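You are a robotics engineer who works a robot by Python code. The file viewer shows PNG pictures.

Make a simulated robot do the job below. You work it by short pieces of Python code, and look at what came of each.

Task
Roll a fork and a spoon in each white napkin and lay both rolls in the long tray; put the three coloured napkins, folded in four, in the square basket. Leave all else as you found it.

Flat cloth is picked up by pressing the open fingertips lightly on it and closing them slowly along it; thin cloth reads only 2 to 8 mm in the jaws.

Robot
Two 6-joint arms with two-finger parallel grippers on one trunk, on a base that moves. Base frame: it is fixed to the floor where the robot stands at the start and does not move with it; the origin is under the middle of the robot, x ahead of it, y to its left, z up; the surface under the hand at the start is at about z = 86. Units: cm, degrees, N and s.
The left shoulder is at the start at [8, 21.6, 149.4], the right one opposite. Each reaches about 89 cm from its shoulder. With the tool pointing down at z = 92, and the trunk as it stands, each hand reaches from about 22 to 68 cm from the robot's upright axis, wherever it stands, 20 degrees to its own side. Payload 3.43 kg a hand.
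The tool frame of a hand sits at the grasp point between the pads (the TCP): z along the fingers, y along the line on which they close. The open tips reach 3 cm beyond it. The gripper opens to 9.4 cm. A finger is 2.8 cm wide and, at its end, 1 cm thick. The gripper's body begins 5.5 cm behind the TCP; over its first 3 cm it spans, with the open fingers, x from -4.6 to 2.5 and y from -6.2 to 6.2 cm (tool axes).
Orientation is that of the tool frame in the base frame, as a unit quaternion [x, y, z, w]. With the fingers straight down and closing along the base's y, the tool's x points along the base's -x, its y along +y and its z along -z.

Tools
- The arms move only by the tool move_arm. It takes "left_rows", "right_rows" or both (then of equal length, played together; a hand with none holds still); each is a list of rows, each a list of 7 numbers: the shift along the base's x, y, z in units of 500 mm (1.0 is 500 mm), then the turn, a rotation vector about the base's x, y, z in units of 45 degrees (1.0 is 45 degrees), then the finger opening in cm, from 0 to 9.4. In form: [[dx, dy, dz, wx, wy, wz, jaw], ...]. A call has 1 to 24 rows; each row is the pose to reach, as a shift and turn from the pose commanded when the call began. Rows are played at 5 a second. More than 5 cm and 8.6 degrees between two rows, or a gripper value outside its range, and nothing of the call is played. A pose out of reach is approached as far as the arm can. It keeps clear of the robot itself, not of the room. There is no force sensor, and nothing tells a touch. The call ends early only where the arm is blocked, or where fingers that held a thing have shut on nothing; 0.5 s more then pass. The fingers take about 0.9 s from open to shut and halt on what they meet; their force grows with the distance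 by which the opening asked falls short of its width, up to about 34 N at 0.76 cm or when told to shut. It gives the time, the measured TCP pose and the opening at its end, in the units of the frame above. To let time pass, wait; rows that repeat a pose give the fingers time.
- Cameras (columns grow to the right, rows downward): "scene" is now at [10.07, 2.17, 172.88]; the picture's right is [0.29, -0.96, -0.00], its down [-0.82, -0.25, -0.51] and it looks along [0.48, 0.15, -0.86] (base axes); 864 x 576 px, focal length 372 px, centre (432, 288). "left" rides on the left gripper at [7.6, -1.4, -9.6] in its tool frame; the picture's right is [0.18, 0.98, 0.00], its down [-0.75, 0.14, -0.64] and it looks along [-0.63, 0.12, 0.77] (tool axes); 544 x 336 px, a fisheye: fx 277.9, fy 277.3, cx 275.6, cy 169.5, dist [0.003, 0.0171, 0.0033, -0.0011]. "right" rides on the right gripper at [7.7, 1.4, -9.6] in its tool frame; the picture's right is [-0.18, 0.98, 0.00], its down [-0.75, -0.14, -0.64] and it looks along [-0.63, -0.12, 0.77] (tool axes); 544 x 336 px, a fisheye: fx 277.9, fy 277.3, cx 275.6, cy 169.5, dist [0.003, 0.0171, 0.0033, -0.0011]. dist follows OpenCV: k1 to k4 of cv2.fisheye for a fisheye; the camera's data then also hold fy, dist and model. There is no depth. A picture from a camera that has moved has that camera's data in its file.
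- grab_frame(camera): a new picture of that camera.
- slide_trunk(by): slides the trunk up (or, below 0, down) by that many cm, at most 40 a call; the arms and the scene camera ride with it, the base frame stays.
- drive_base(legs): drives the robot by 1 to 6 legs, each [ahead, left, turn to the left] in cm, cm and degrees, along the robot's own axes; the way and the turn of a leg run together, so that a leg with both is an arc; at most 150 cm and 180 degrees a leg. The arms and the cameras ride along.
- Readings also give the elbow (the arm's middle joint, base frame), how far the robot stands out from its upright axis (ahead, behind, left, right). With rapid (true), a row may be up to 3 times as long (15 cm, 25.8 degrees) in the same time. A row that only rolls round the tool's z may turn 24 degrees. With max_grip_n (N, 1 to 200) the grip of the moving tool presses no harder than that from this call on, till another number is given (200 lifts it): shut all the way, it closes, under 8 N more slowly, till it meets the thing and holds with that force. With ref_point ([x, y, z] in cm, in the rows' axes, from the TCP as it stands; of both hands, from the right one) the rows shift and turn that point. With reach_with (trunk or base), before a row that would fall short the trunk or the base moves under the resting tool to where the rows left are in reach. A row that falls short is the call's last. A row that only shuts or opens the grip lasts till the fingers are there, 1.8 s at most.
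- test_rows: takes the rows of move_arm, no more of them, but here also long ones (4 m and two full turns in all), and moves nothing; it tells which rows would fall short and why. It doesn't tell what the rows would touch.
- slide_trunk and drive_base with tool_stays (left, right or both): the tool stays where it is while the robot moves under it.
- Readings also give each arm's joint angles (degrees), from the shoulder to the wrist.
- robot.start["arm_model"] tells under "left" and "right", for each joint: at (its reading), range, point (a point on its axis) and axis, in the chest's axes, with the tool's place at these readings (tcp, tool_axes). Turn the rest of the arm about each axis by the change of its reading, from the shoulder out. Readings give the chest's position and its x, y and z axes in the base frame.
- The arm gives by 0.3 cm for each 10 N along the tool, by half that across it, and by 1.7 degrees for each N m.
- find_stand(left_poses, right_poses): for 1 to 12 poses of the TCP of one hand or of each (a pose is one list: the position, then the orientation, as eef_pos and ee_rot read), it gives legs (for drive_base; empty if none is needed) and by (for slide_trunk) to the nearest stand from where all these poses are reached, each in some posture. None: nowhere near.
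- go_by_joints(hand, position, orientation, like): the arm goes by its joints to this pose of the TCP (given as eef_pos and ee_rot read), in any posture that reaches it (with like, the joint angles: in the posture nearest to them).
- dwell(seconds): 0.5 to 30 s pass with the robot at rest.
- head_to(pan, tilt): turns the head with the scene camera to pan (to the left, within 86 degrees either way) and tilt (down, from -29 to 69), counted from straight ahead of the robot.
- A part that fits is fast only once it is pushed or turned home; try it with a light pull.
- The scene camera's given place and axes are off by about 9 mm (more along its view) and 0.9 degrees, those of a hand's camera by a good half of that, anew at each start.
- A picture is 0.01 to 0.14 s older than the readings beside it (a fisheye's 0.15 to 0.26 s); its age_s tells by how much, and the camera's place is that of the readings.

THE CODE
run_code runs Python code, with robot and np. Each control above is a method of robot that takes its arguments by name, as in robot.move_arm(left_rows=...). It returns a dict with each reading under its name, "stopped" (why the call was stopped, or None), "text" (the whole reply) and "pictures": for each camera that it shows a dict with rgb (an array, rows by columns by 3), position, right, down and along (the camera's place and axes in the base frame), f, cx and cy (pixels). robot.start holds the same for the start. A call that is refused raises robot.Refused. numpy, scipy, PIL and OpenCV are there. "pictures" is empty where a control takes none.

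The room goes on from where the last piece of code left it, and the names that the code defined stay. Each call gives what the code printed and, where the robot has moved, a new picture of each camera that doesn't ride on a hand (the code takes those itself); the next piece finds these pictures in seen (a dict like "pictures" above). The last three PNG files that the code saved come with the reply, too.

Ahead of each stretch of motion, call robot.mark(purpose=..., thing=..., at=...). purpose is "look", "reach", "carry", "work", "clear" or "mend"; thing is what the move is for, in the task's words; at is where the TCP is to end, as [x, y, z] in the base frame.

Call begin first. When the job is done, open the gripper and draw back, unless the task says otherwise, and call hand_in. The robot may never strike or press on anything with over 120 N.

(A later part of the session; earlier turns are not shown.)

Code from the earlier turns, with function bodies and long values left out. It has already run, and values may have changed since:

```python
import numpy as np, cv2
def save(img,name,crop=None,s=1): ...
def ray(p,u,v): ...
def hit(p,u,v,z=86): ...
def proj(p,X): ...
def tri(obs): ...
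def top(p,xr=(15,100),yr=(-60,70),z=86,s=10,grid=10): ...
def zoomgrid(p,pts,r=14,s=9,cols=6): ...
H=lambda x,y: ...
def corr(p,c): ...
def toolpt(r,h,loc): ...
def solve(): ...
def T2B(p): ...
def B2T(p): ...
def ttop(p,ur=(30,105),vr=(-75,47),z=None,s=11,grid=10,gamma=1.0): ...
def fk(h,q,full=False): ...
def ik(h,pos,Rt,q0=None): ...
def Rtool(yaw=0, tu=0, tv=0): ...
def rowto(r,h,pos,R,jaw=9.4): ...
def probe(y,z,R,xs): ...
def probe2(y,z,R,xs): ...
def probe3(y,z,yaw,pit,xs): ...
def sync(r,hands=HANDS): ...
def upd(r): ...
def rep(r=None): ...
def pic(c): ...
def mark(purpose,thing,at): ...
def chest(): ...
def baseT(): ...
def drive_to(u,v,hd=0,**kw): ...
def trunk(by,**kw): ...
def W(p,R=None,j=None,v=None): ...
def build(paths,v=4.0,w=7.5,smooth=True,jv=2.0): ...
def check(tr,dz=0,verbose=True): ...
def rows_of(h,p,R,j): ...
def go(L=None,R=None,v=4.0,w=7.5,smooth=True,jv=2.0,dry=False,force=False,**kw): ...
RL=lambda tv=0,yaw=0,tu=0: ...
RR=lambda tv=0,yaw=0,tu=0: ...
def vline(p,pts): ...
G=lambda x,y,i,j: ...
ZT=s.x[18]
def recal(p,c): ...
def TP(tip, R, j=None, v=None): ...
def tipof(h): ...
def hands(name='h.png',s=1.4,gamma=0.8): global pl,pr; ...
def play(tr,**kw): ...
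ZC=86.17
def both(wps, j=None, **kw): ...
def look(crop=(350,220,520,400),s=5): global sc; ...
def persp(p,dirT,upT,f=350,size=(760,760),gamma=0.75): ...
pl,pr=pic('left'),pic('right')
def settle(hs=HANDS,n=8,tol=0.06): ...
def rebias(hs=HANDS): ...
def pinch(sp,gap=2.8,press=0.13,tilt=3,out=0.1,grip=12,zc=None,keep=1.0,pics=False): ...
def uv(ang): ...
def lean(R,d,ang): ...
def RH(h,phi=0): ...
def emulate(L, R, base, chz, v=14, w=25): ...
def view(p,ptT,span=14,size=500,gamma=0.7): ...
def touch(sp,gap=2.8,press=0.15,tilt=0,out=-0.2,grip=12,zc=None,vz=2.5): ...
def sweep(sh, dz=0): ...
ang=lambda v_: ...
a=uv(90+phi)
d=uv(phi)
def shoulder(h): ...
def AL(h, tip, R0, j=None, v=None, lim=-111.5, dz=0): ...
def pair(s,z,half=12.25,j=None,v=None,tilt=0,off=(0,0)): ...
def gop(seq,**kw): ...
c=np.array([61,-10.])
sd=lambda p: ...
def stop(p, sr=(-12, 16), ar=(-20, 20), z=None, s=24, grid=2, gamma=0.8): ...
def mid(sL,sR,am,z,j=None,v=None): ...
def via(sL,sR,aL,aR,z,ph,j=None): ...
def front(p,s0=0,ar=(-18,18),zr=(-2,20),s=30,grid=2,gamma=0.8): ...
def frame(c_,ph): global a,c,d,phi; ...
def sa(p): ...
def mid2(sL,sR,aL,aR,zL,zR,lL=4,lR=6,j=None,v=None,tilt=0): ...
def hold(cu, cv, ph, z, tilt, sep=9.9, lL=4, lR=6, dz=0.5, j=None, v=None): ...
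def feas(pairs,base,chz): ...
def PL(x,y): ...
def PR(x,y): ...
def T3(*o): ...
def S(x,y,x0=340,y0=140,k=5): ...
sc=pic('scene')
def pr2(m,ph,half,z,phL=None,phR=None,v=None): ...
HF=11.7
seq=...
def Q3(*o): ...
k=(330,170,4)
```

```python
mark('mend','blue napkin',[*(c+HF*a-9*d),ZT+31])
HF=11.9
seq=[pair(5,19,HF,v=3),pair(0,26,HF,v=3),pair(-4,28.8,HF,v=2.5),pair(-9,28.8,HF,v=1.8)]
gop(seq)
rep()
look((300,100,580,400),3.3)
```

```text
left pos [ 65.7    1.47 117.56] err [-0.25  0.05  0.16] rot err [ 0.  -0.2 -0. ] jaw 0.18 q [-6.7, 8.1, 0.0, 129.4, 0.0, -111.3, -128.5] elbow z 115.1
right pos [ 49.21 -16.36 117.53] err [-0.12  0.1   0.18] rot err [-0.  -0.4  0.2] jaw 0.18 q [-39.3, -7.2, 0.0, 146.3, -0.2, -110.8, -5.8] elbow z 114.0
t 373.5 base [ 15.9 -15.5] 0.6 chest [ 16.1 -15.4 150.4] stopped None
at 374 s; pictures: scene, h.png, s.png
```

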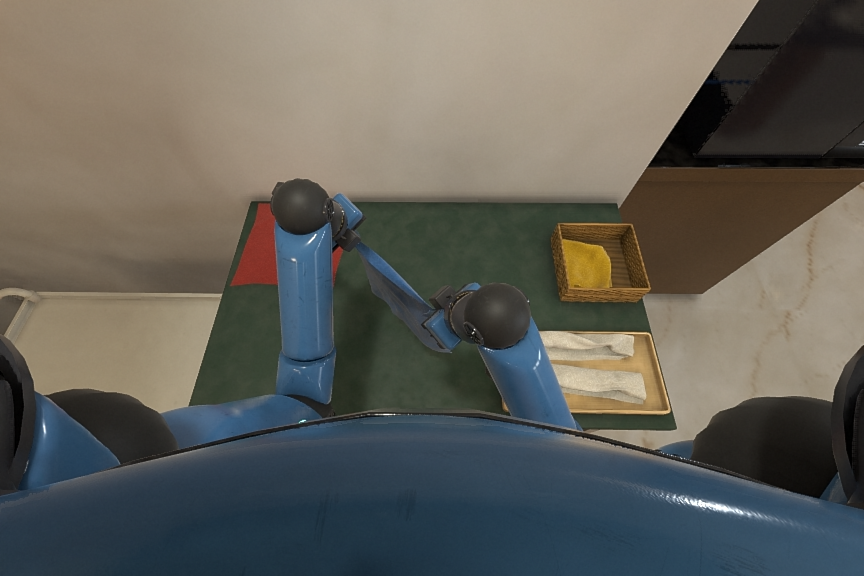

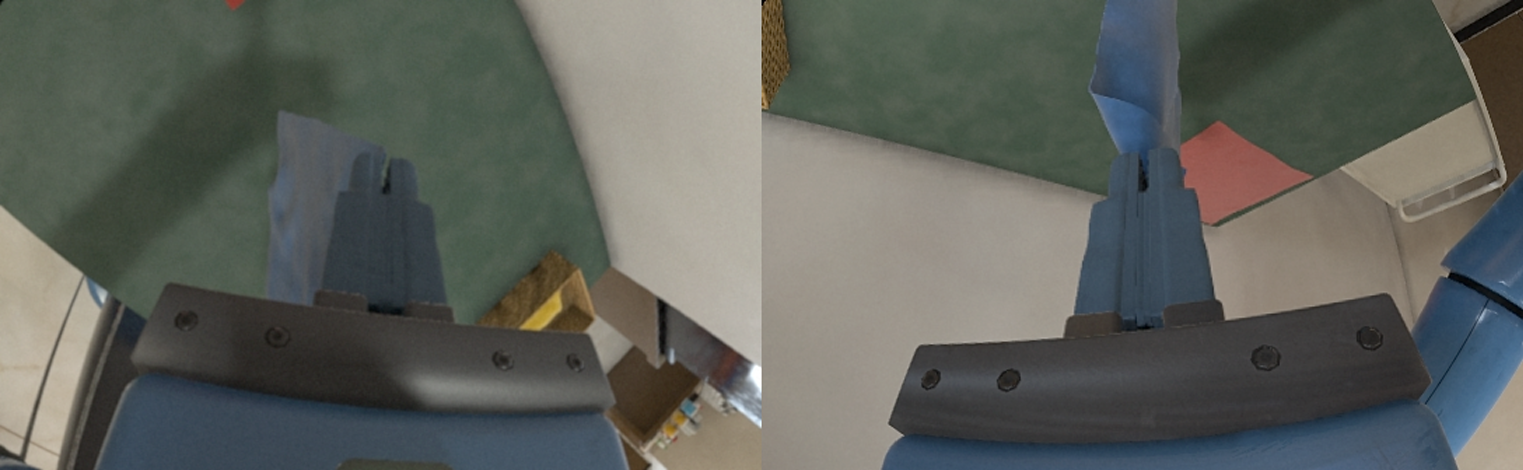

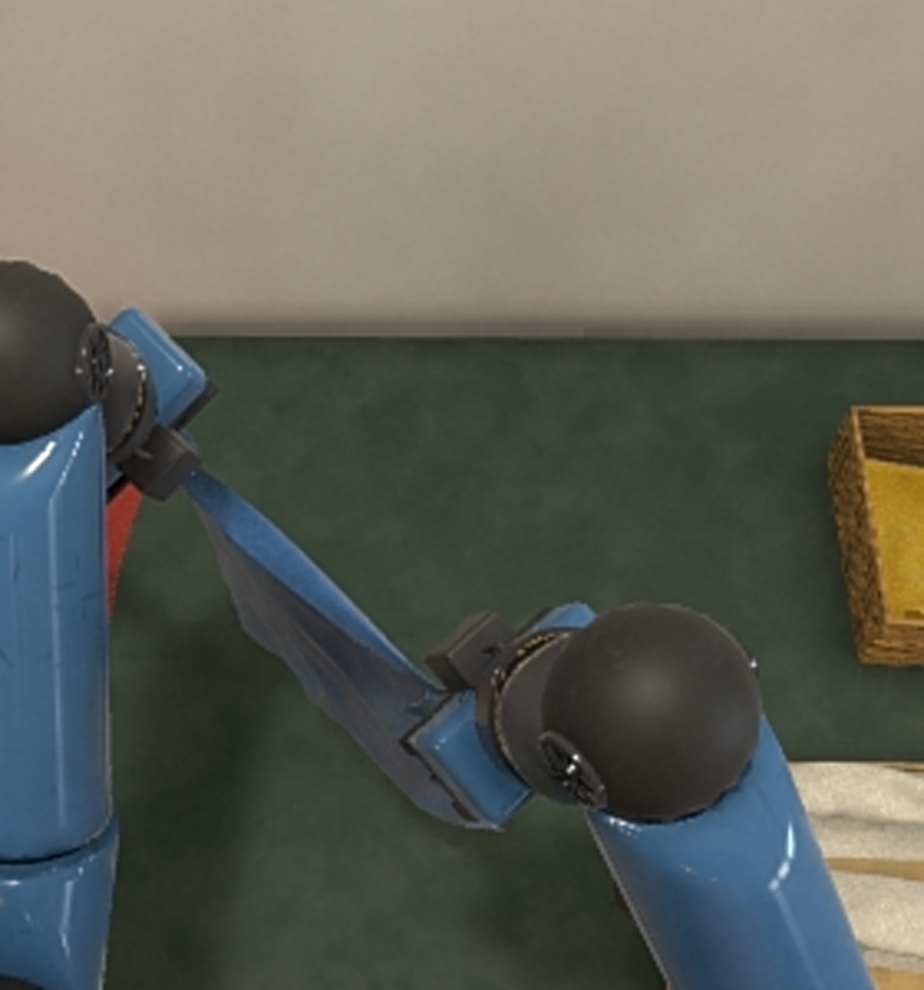

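```python
hands();sc=pic('scene')
save(np.hstack([stop(p_,(-18,0),(-18,18),z=ZT+4.3,s=21,grid=2,gamma=0.6) for p_ in (pl,sc)]),'t.png')
save(sc,'s.png',(340,220,480,370),6.5)
```

```text
at 376 s; pictures: h.png, t.png, s.png
```

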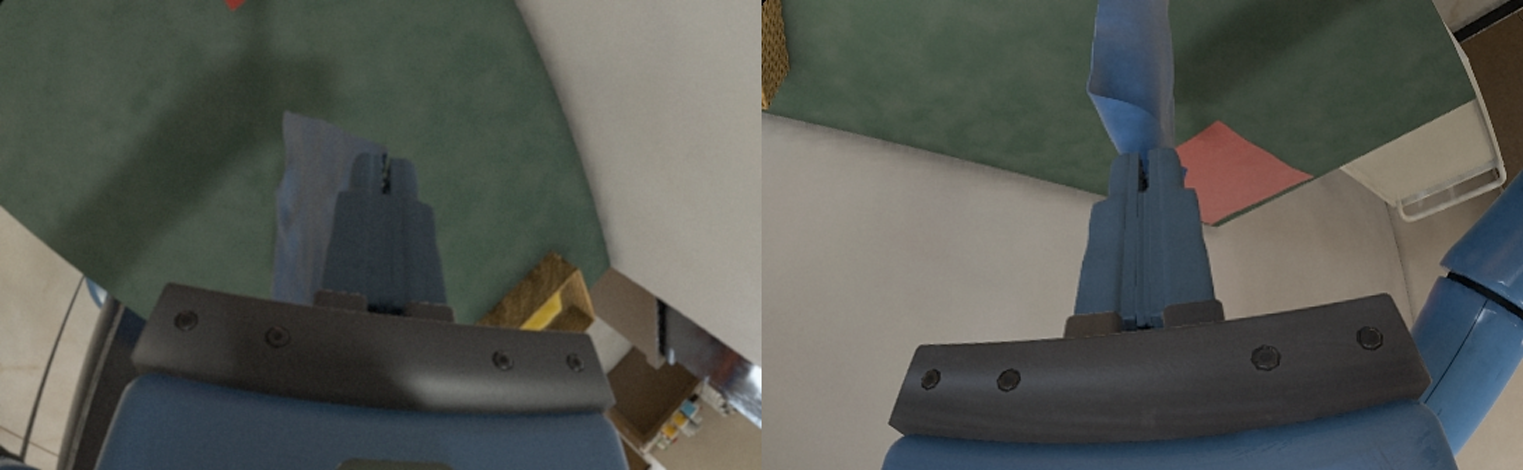

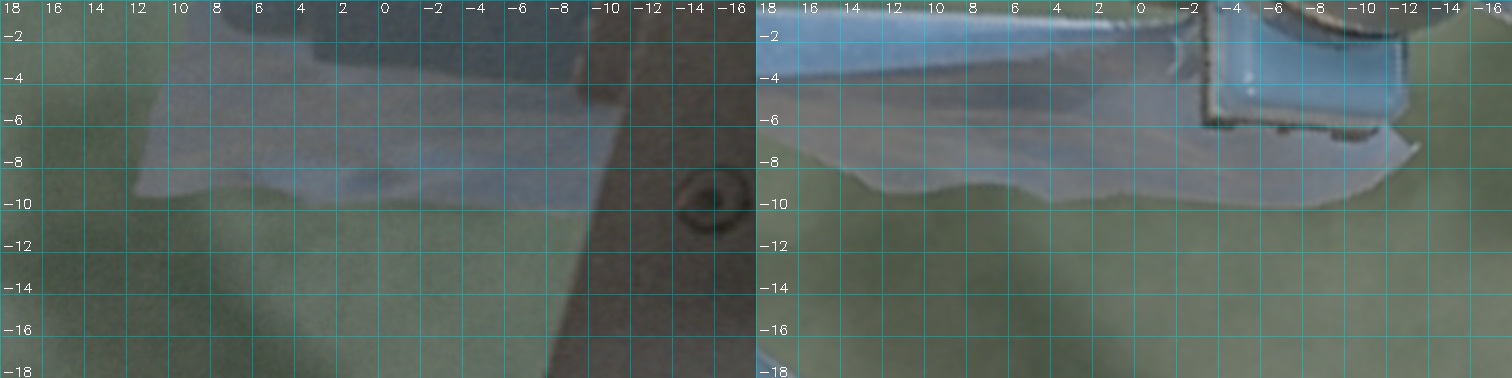

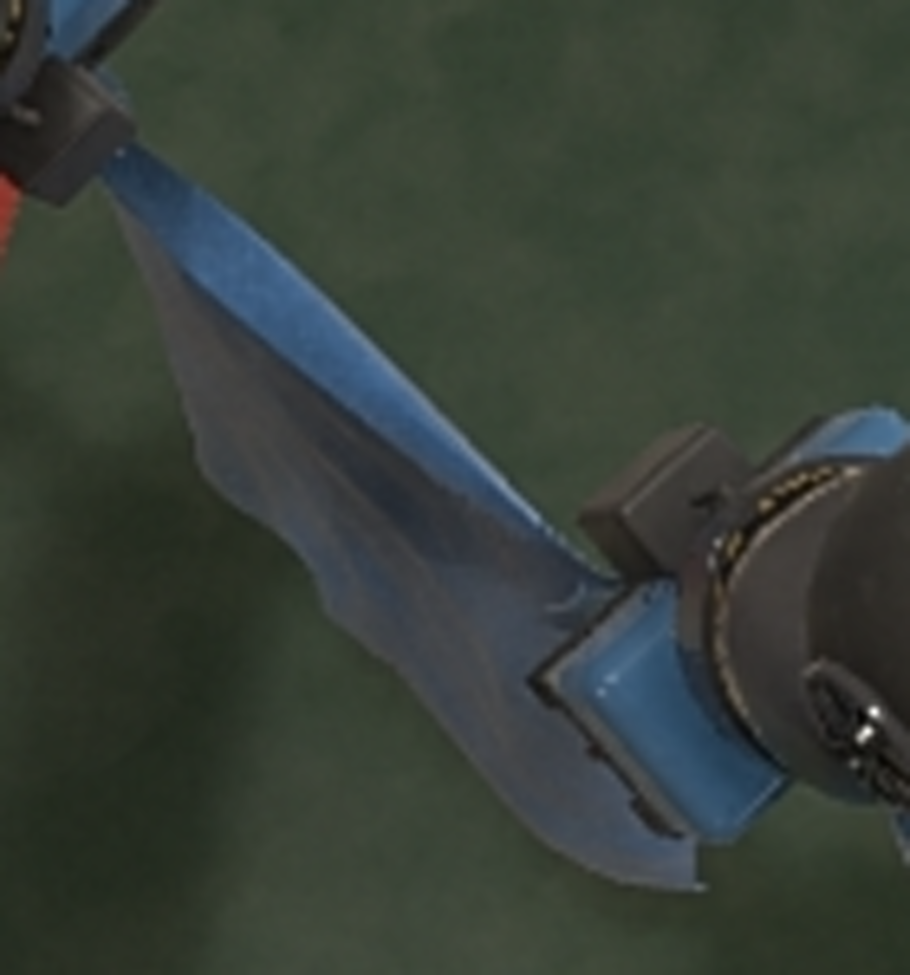

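```python
mark('work','blue napkin',[*(c+HF*a-0.5*d),ZT+3.5])
gop([pair(-9.3,25.6,HF,v=1.2)],smooth=False)
seq=[pair(-6.8,24.5,HF,v=2.6),pair(-1.5,23.2,HF,v=2.6),pair(2.3,20.0,HF,v=2.4),pair(6,16.2,HF,v=2.4),pair(9.5,12.5,HF,v=2)]
gop(seq)
rep()
look((330,170,580,400),4)
save(np.hstack([stop(pl,(-8,14),(-4,16),s=36,grid=2,gamma=0.6),stop(pr,(-8,14),(-16,4),s=36,grid=2,gamma=0.6)]),'t.png')
```

```text
left pos [ 80.46 -11.86 101.45] err [ 0.12 -0.05  0.05] rot err [-0.1 -0.3  0. ] jaw 0.18 q [-17.9, 42.8, 0.0, 46.1, 0.0, -88.6, -117.3] elbow z 126.4
right pos [ 63.6  -28.65 101.47] err [ 0.09 -0.    0.07] rot err [0.5 0.3 0.3] jaw 0.18 q [-11.5, 8.4, 0.0, 100.7, 0.5, -109.2, -33.2] elbow z 115.1
t 379.8 base [ 15.9 -15.5] 0.6 chest [ 16.3 -15.5 150.4] stopped None
at 380 s; pictures: scene, h.png, s.png, t.png
```

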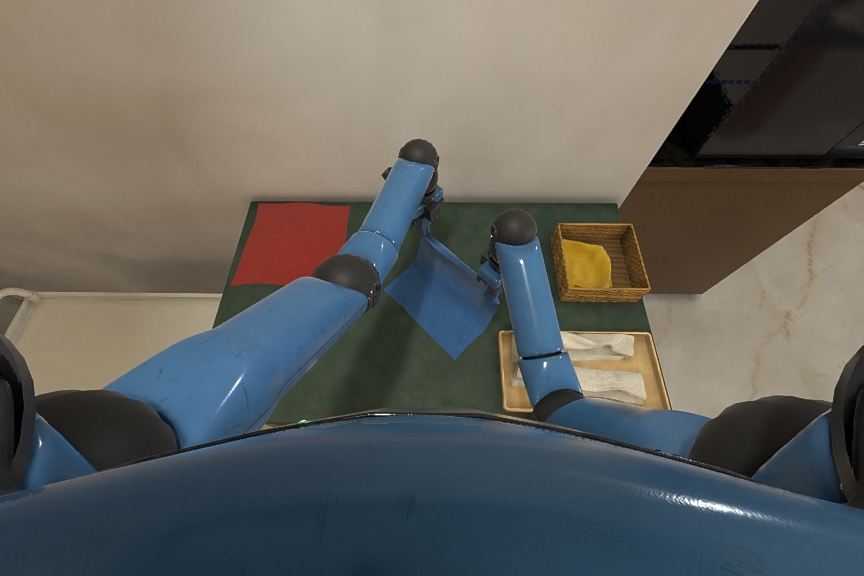

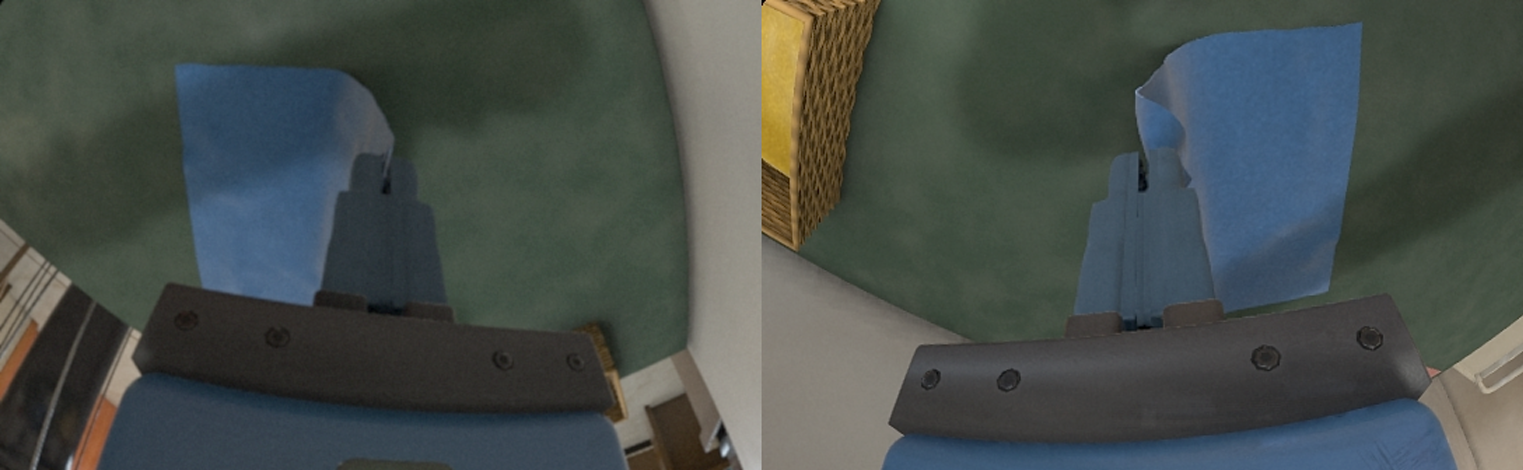

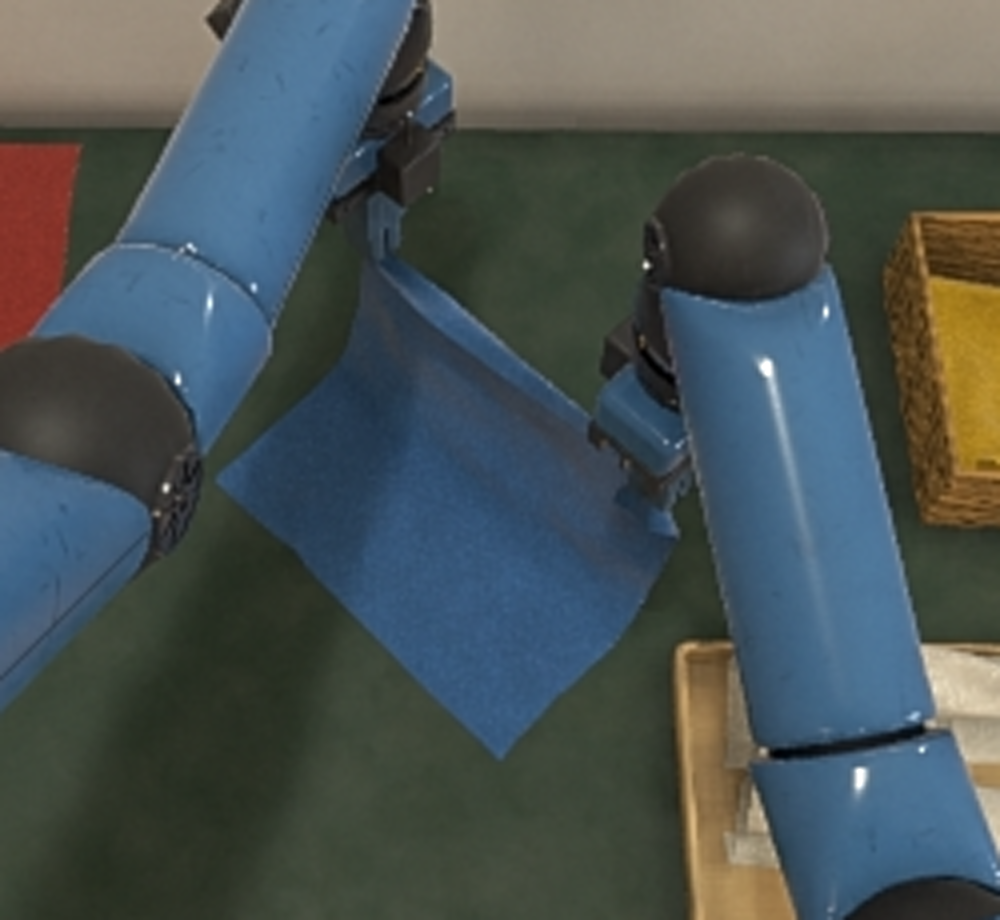

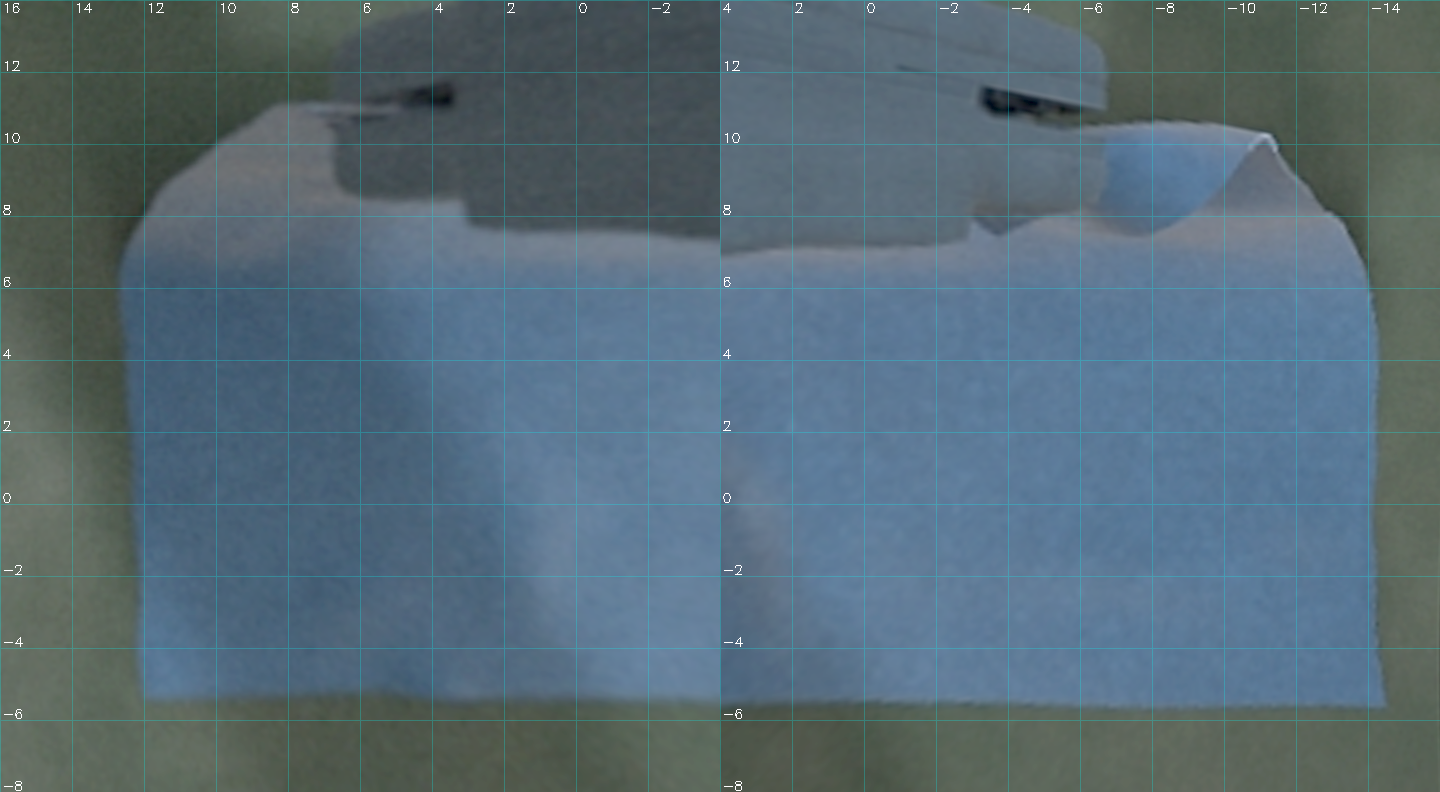

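```python
o=(-0.95,-0.95);H2=11.7
seq=[pair(7.8,10.6,HF,off=(-0.4,-0.4),v=2),pair(4.6,9.3,H2,off=(-0.8,-0.8),v=2.2),pair(1.0,7.0,H2,off=o,v=2.2,tilt=-4),pair(-1.7,4.4,H2,off=o,v=2,tilt=-8),pair(-2.3,2.9,H2,off=o,v=1.2,tilt=-10),pair(-1.45,0.65,H2,off=o,v=0.8,tilt=-10)]
gop(seq)
rep()
look((330,190,560,400),4.3)
save(np.hstack([stop(pl,(-8,12),(-4,16),s=36,grid=1,gamma=0.6),stop(pr,(-8,12),(-17,3),s=36,grid=1,gamma=0.6)]),'t.png')
```

```text
left pos [72.2  -5.27 89.58] err [ 0.06 -0.02  0.07] rot err [ 0.1 -0.3 -0.3] jaw 0.18 q [-15.7, 33.1, 0.0, 41.0, -5.2, -82.5, -118.8] elbow z 122.1
right pos [ 55.61 -21.8   89.63] err [0.01 0.   0.12] rot err [ 0.4 -0.2  0.1] jaw 0.18 q [-20.1, 1.1, 0.0, 87.6, 9.3, -92.5, -24.7] elbow z 114.3
t 383.0 base [ 15.9 -15.5] 0.6 chest [ 16.2 -15.5 150.4] stopped None
at 383 s; pictures: scene, h.png, s.png, t.png
```

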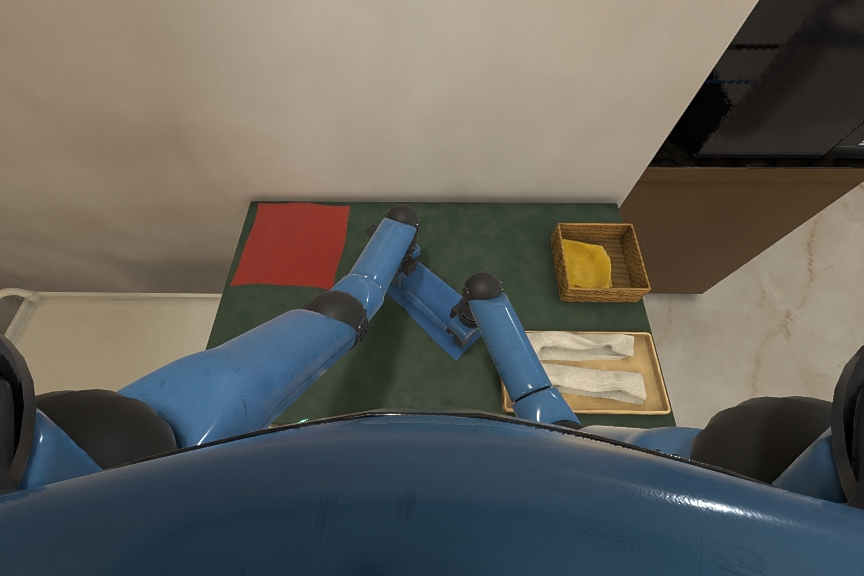

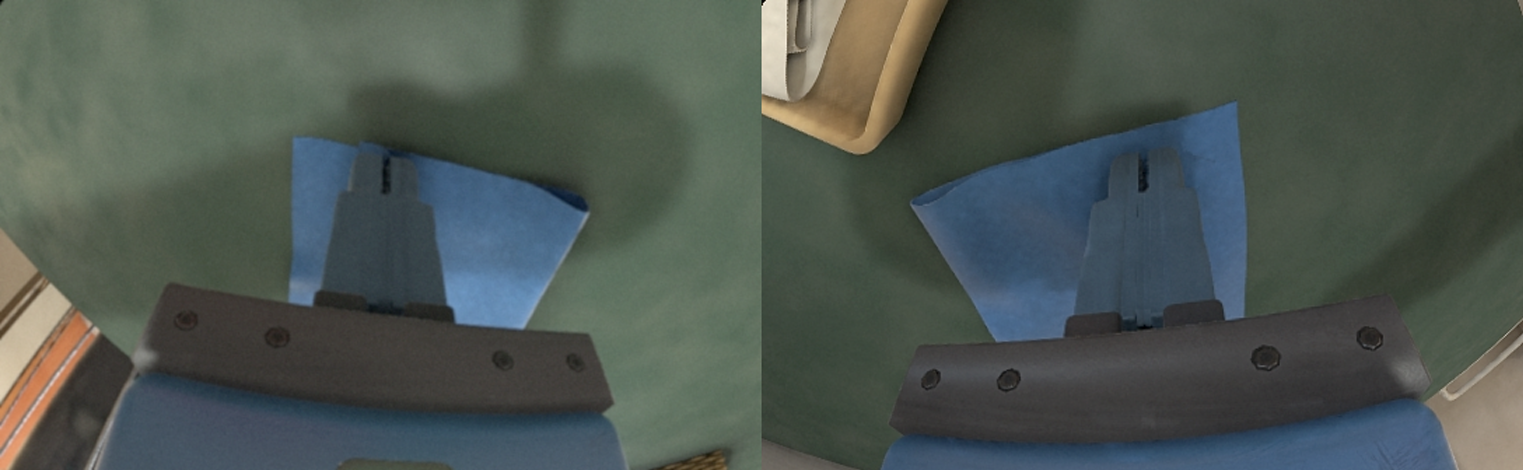

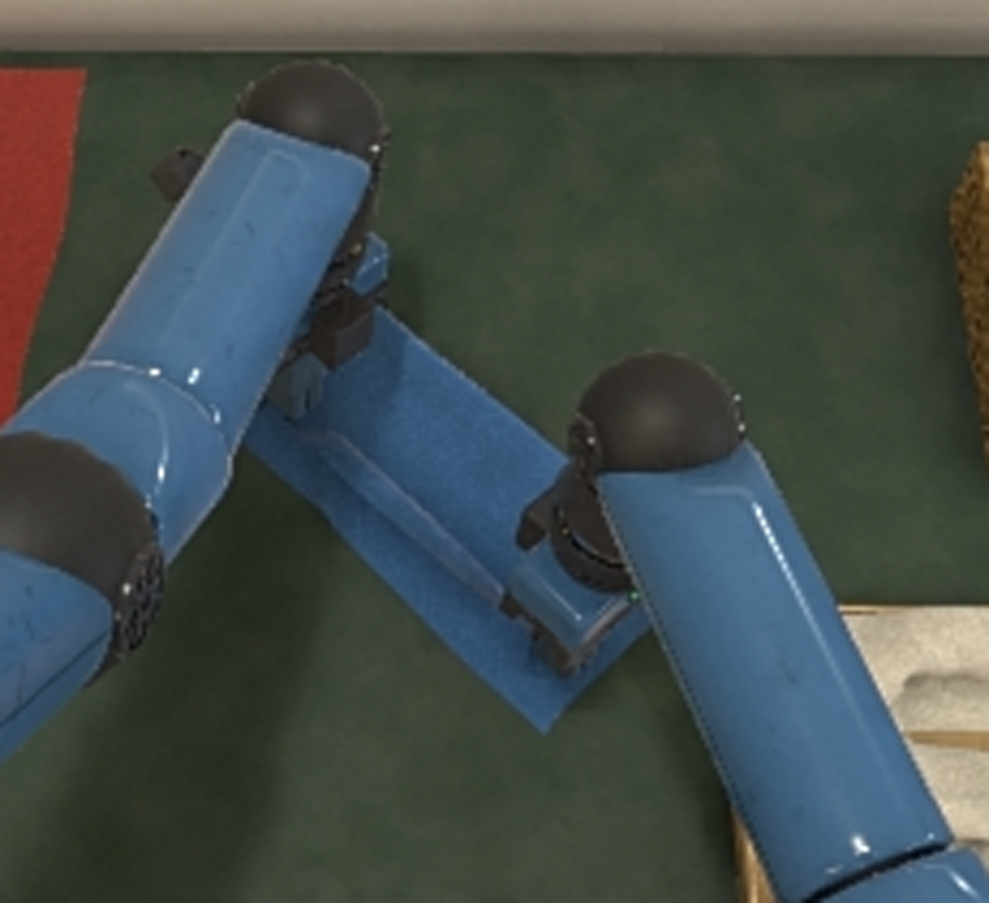

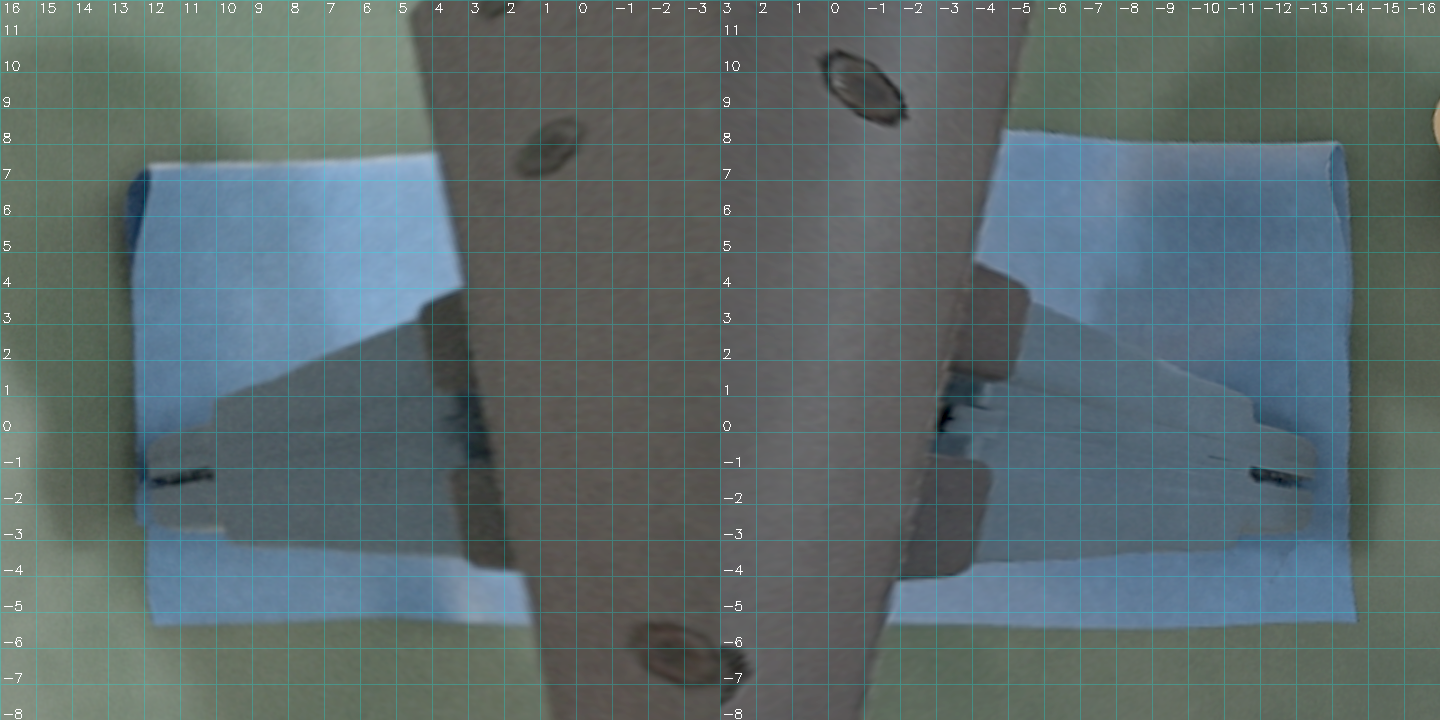

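```python
save(np.hstack([view(pl,[*(c+11.5*a-2*d),ZT+0.5],span=8,size=750,gamma=0.55),view(pr,[*(c-13*a-2*d),ZT+0.5],span=8,size=750,gamma=0.55)]),'v.png')
save(stop(sc,(-8,12),(-17,16),s=40,grid=1,gamma=0.6),'t.png')
```

```text
at 383 s; pictures: v.png, t.png
```

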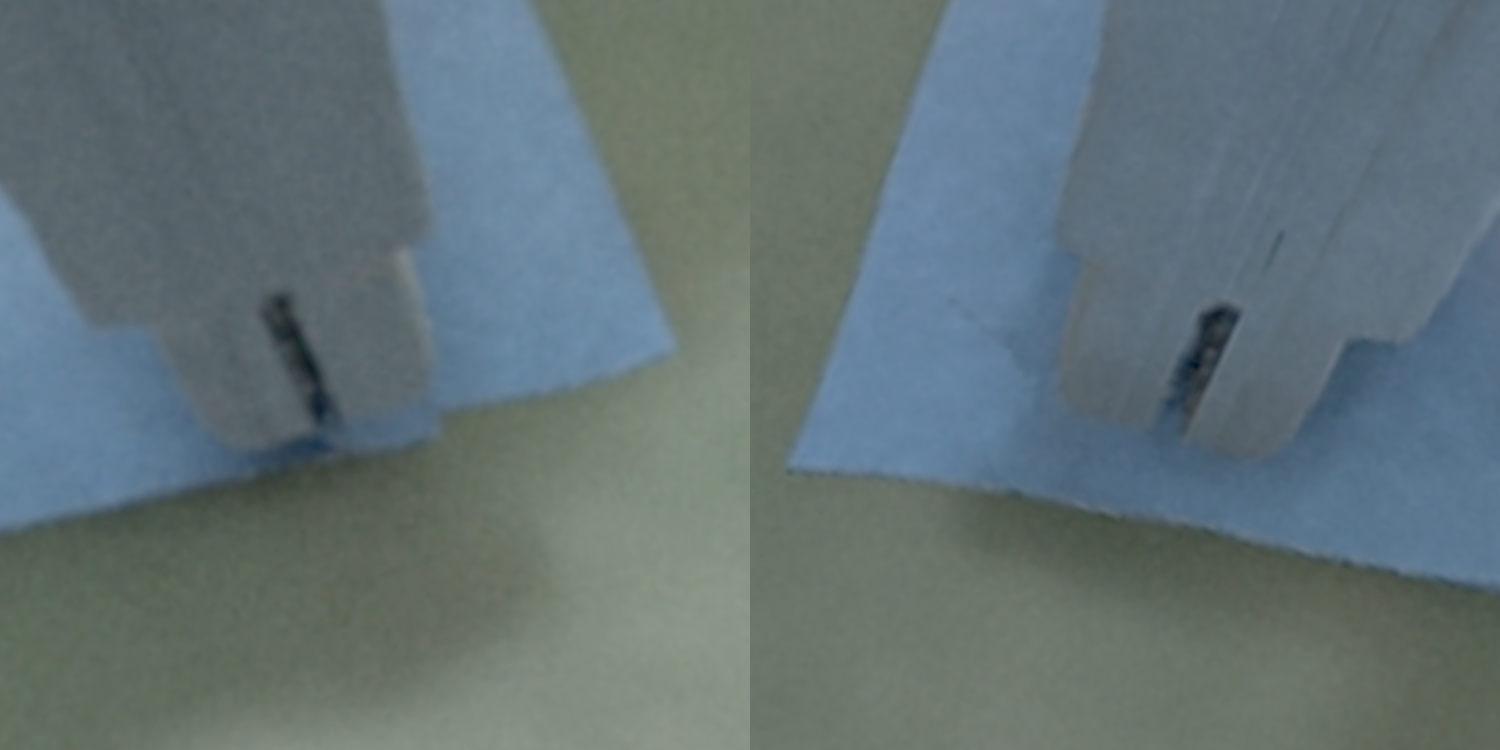

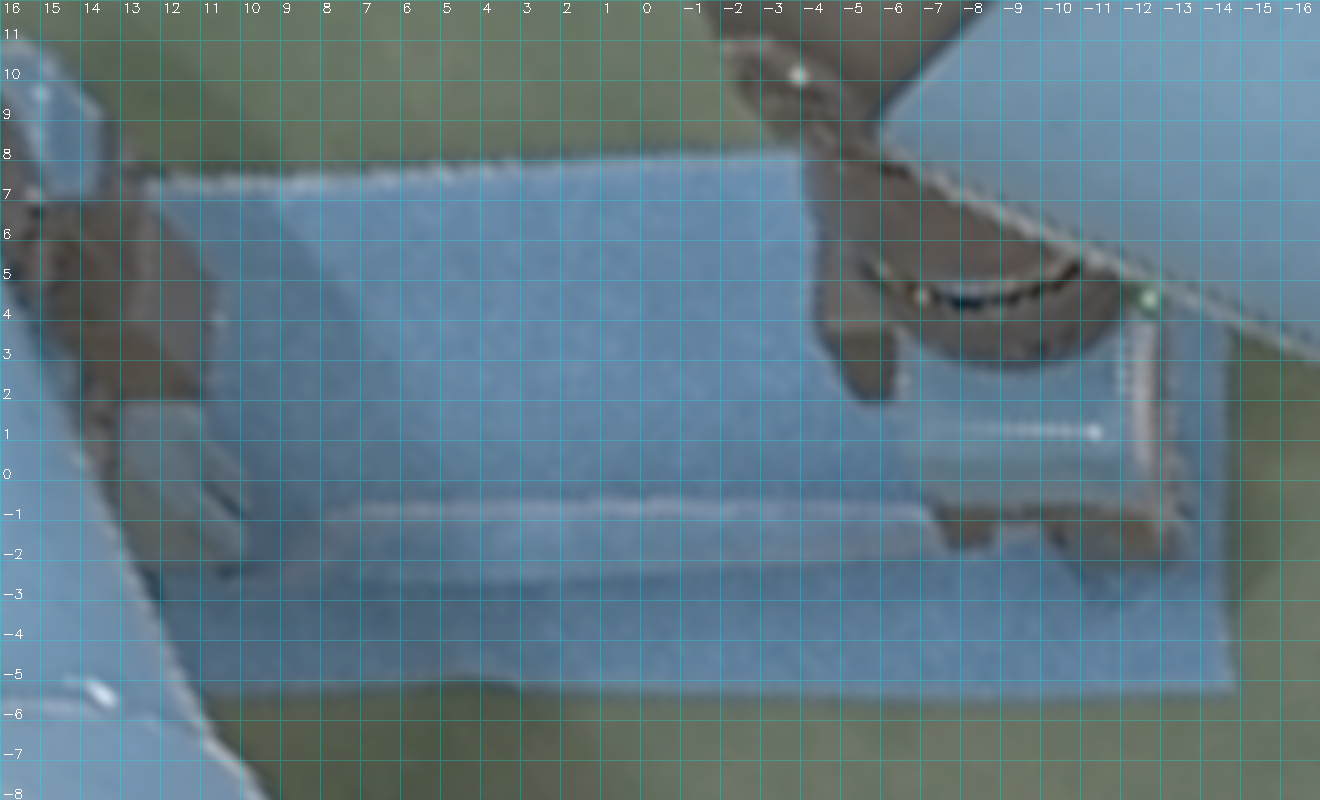

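```python
mark('clear','blue napkin',[*(c-1*a-4*d),ZT+8])
seq=[pair((-0.6,-1.1),0.6,H2,off=o,v=0.5,tilt=-10)]
gop(seq,max_grip_n=200)
seq=[pair((-1.75,-2.25),0.75,H2,off=o,v=0.45,tilt=-10,j=2.5),pair((-2.2,-2.7),3.5,H2,off=o,v=1.5,tilt=-6,j=2.8)]
gop(seq)
rep();hands('h0.png')
save(np.hstack([stop(pl,(-8,12),(-4,16),s=36,grid=1,gamma=0.6),stop(pr,(-8,12),(-17,3),s=36,grid=1,gamma=0.6)]),'t.png')
sc=pic('scene');save(stop(sc,(-8,12),(-17,16),s=40,grid=1,gamma=0.6),'t2.png')
```

```text
left pos [71.47 -4.53 92.46] err [0.   0.04 0.07] rot err [ 0.  -0.3 -0.3] jaw 2.73 q [-14.3, 25.5, 0.0, 59.6, -3.1, -89.9, -121.1] elbow z 119.3
right pos [ 54.6  -20.72  92.38] err [ 0.03  0.05 -0.01] rot err [0.5 0.2 0.1] jaw 2.67 q [-24.3, -0.9, 0.0, 95.2, 6.2, -96.2, -20.0] elbow z 114.2
t 385.6 base [ 15.9 -15.5] 0.6 chest [ 16.2 -15.5 150.4] stopped None
at 386 s; pictures: scene, h0.png, t.png, t2.png
```

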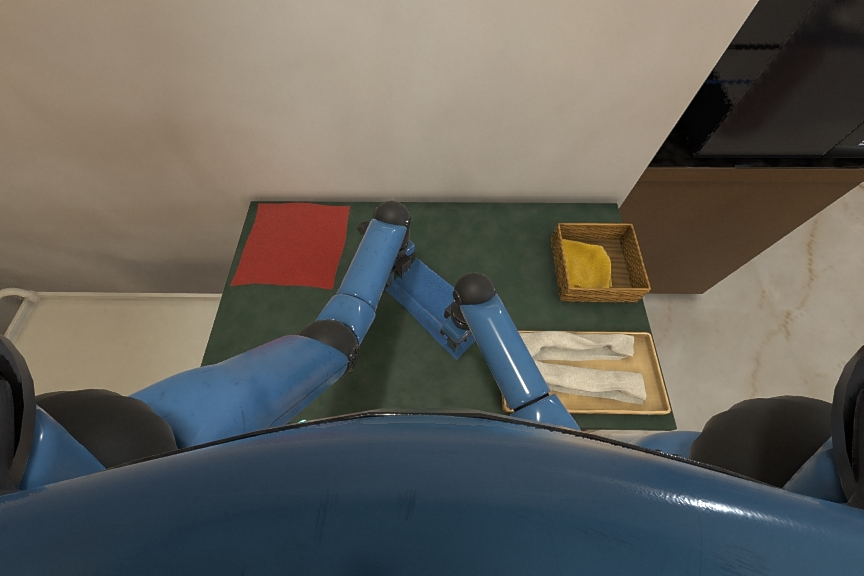

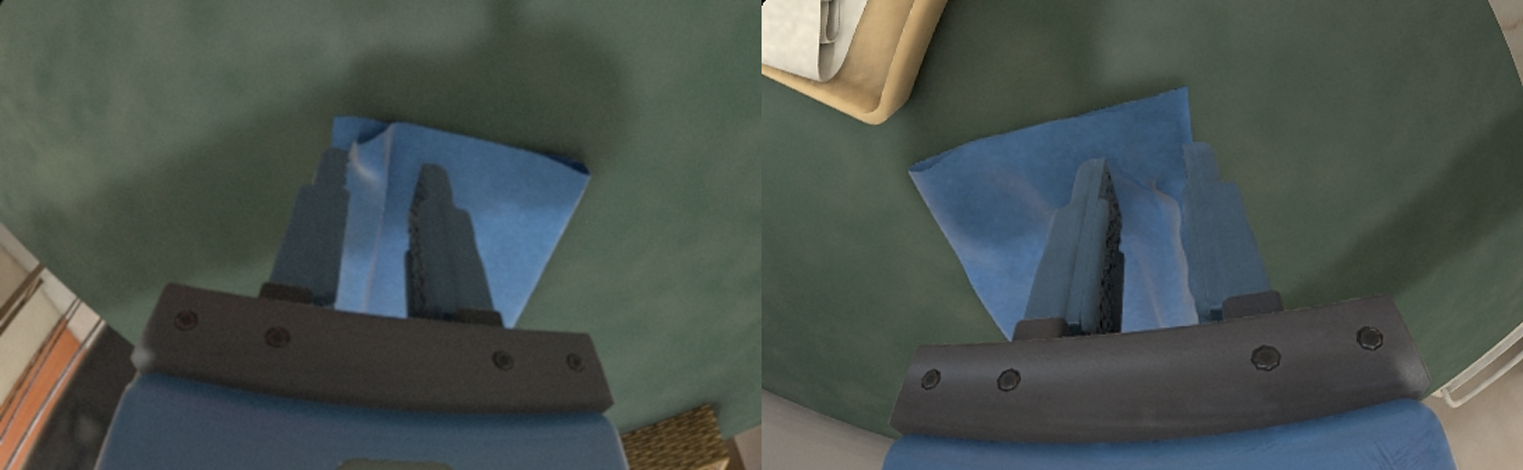

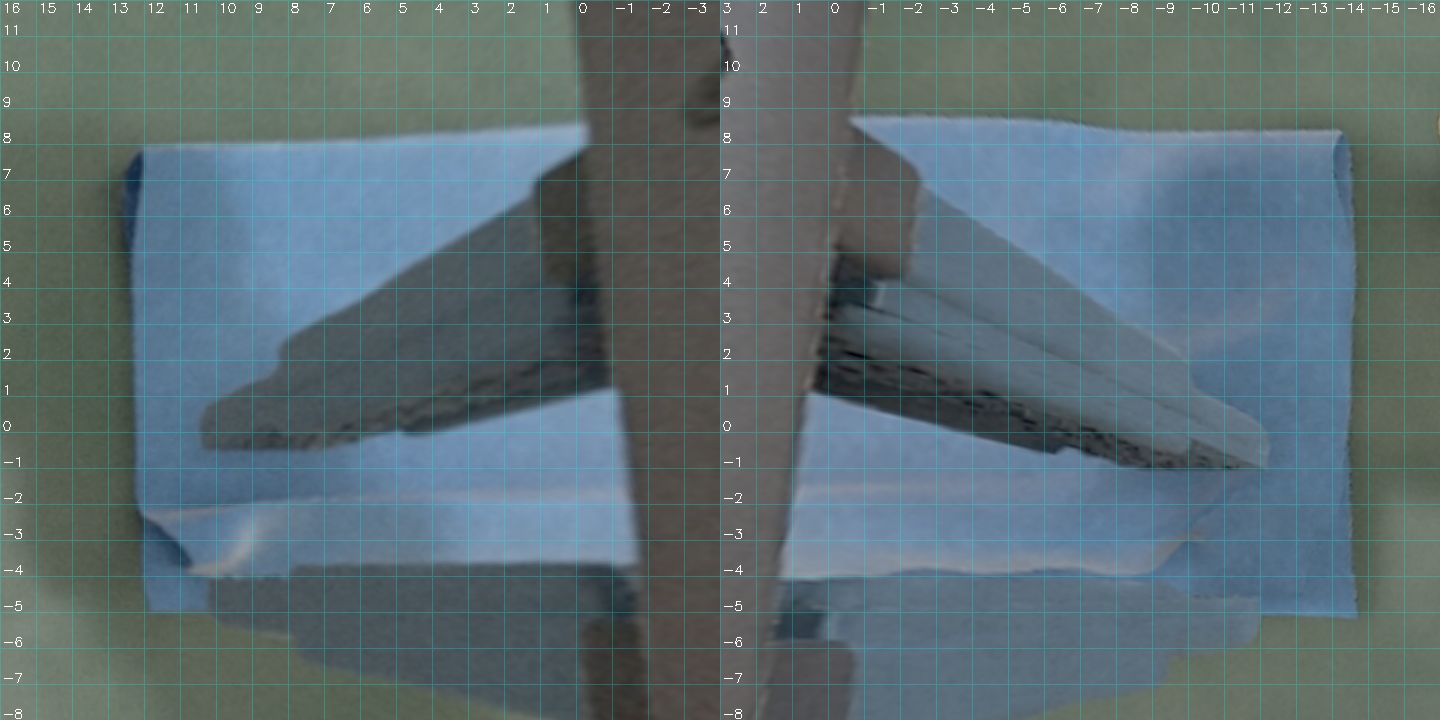

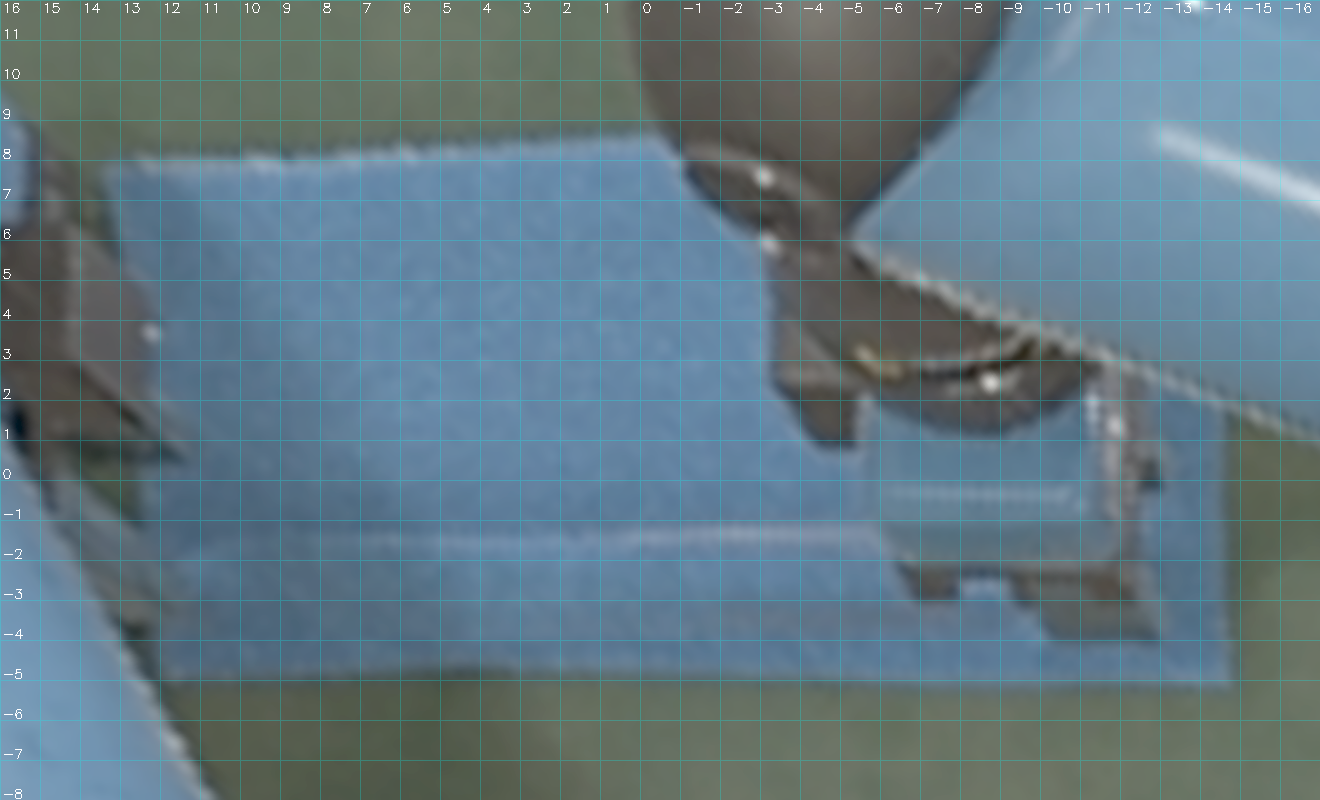

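```python
frame(c-1.15*a,-45)
mark('reach','blue napkin',[*(c-3.5*d),ZC+3])
seq=[via(-4.5,3.5,9.5,-9.0,ZT+6.5,-25,3.4),via(-5.2,7.0,5.0,-4.5,ZT+6.5,12,3.8),mid(-4.6,7.4,0,ZT+4.5,4.0)]
gop(seq)
rep()
look((330,190,560,400),4.3)
save(np.hstack([stop(pl,(-8,12),(-15,15),s=25,grid=1,gamma=0.6),stop(pr,(-8,12),(-15,15),s=25,grid=1,gamma=0.6)]),'t.png')
```

```text
left pos [ 61.12 -11.1   93.5 ] err [-0.02 -0.03  0.1 ] rot err [ 0.4  0.2 -0.2] jaw 3.99 q [-25.3, 8.5, 0.0, 86.1, -0.2, -94.9, -20.3] elbow z 115.2
right pos [ 69.56 -19.53  93.46] err [-0.06  0.02  0.06] rot err [0.2 0.3 0.3] jaw 4.08 q [-20.7, 21.9, 0.0, 67.1, 0.2, -89.3, -114.3] elbow z 118.2
t 389.0 base [ 15.9 -15.5] 0.6 chest [ 16.1 -15.5 150.4] stopped None
at 389 s; pictures: scene, h.png, s.png, t.png
```

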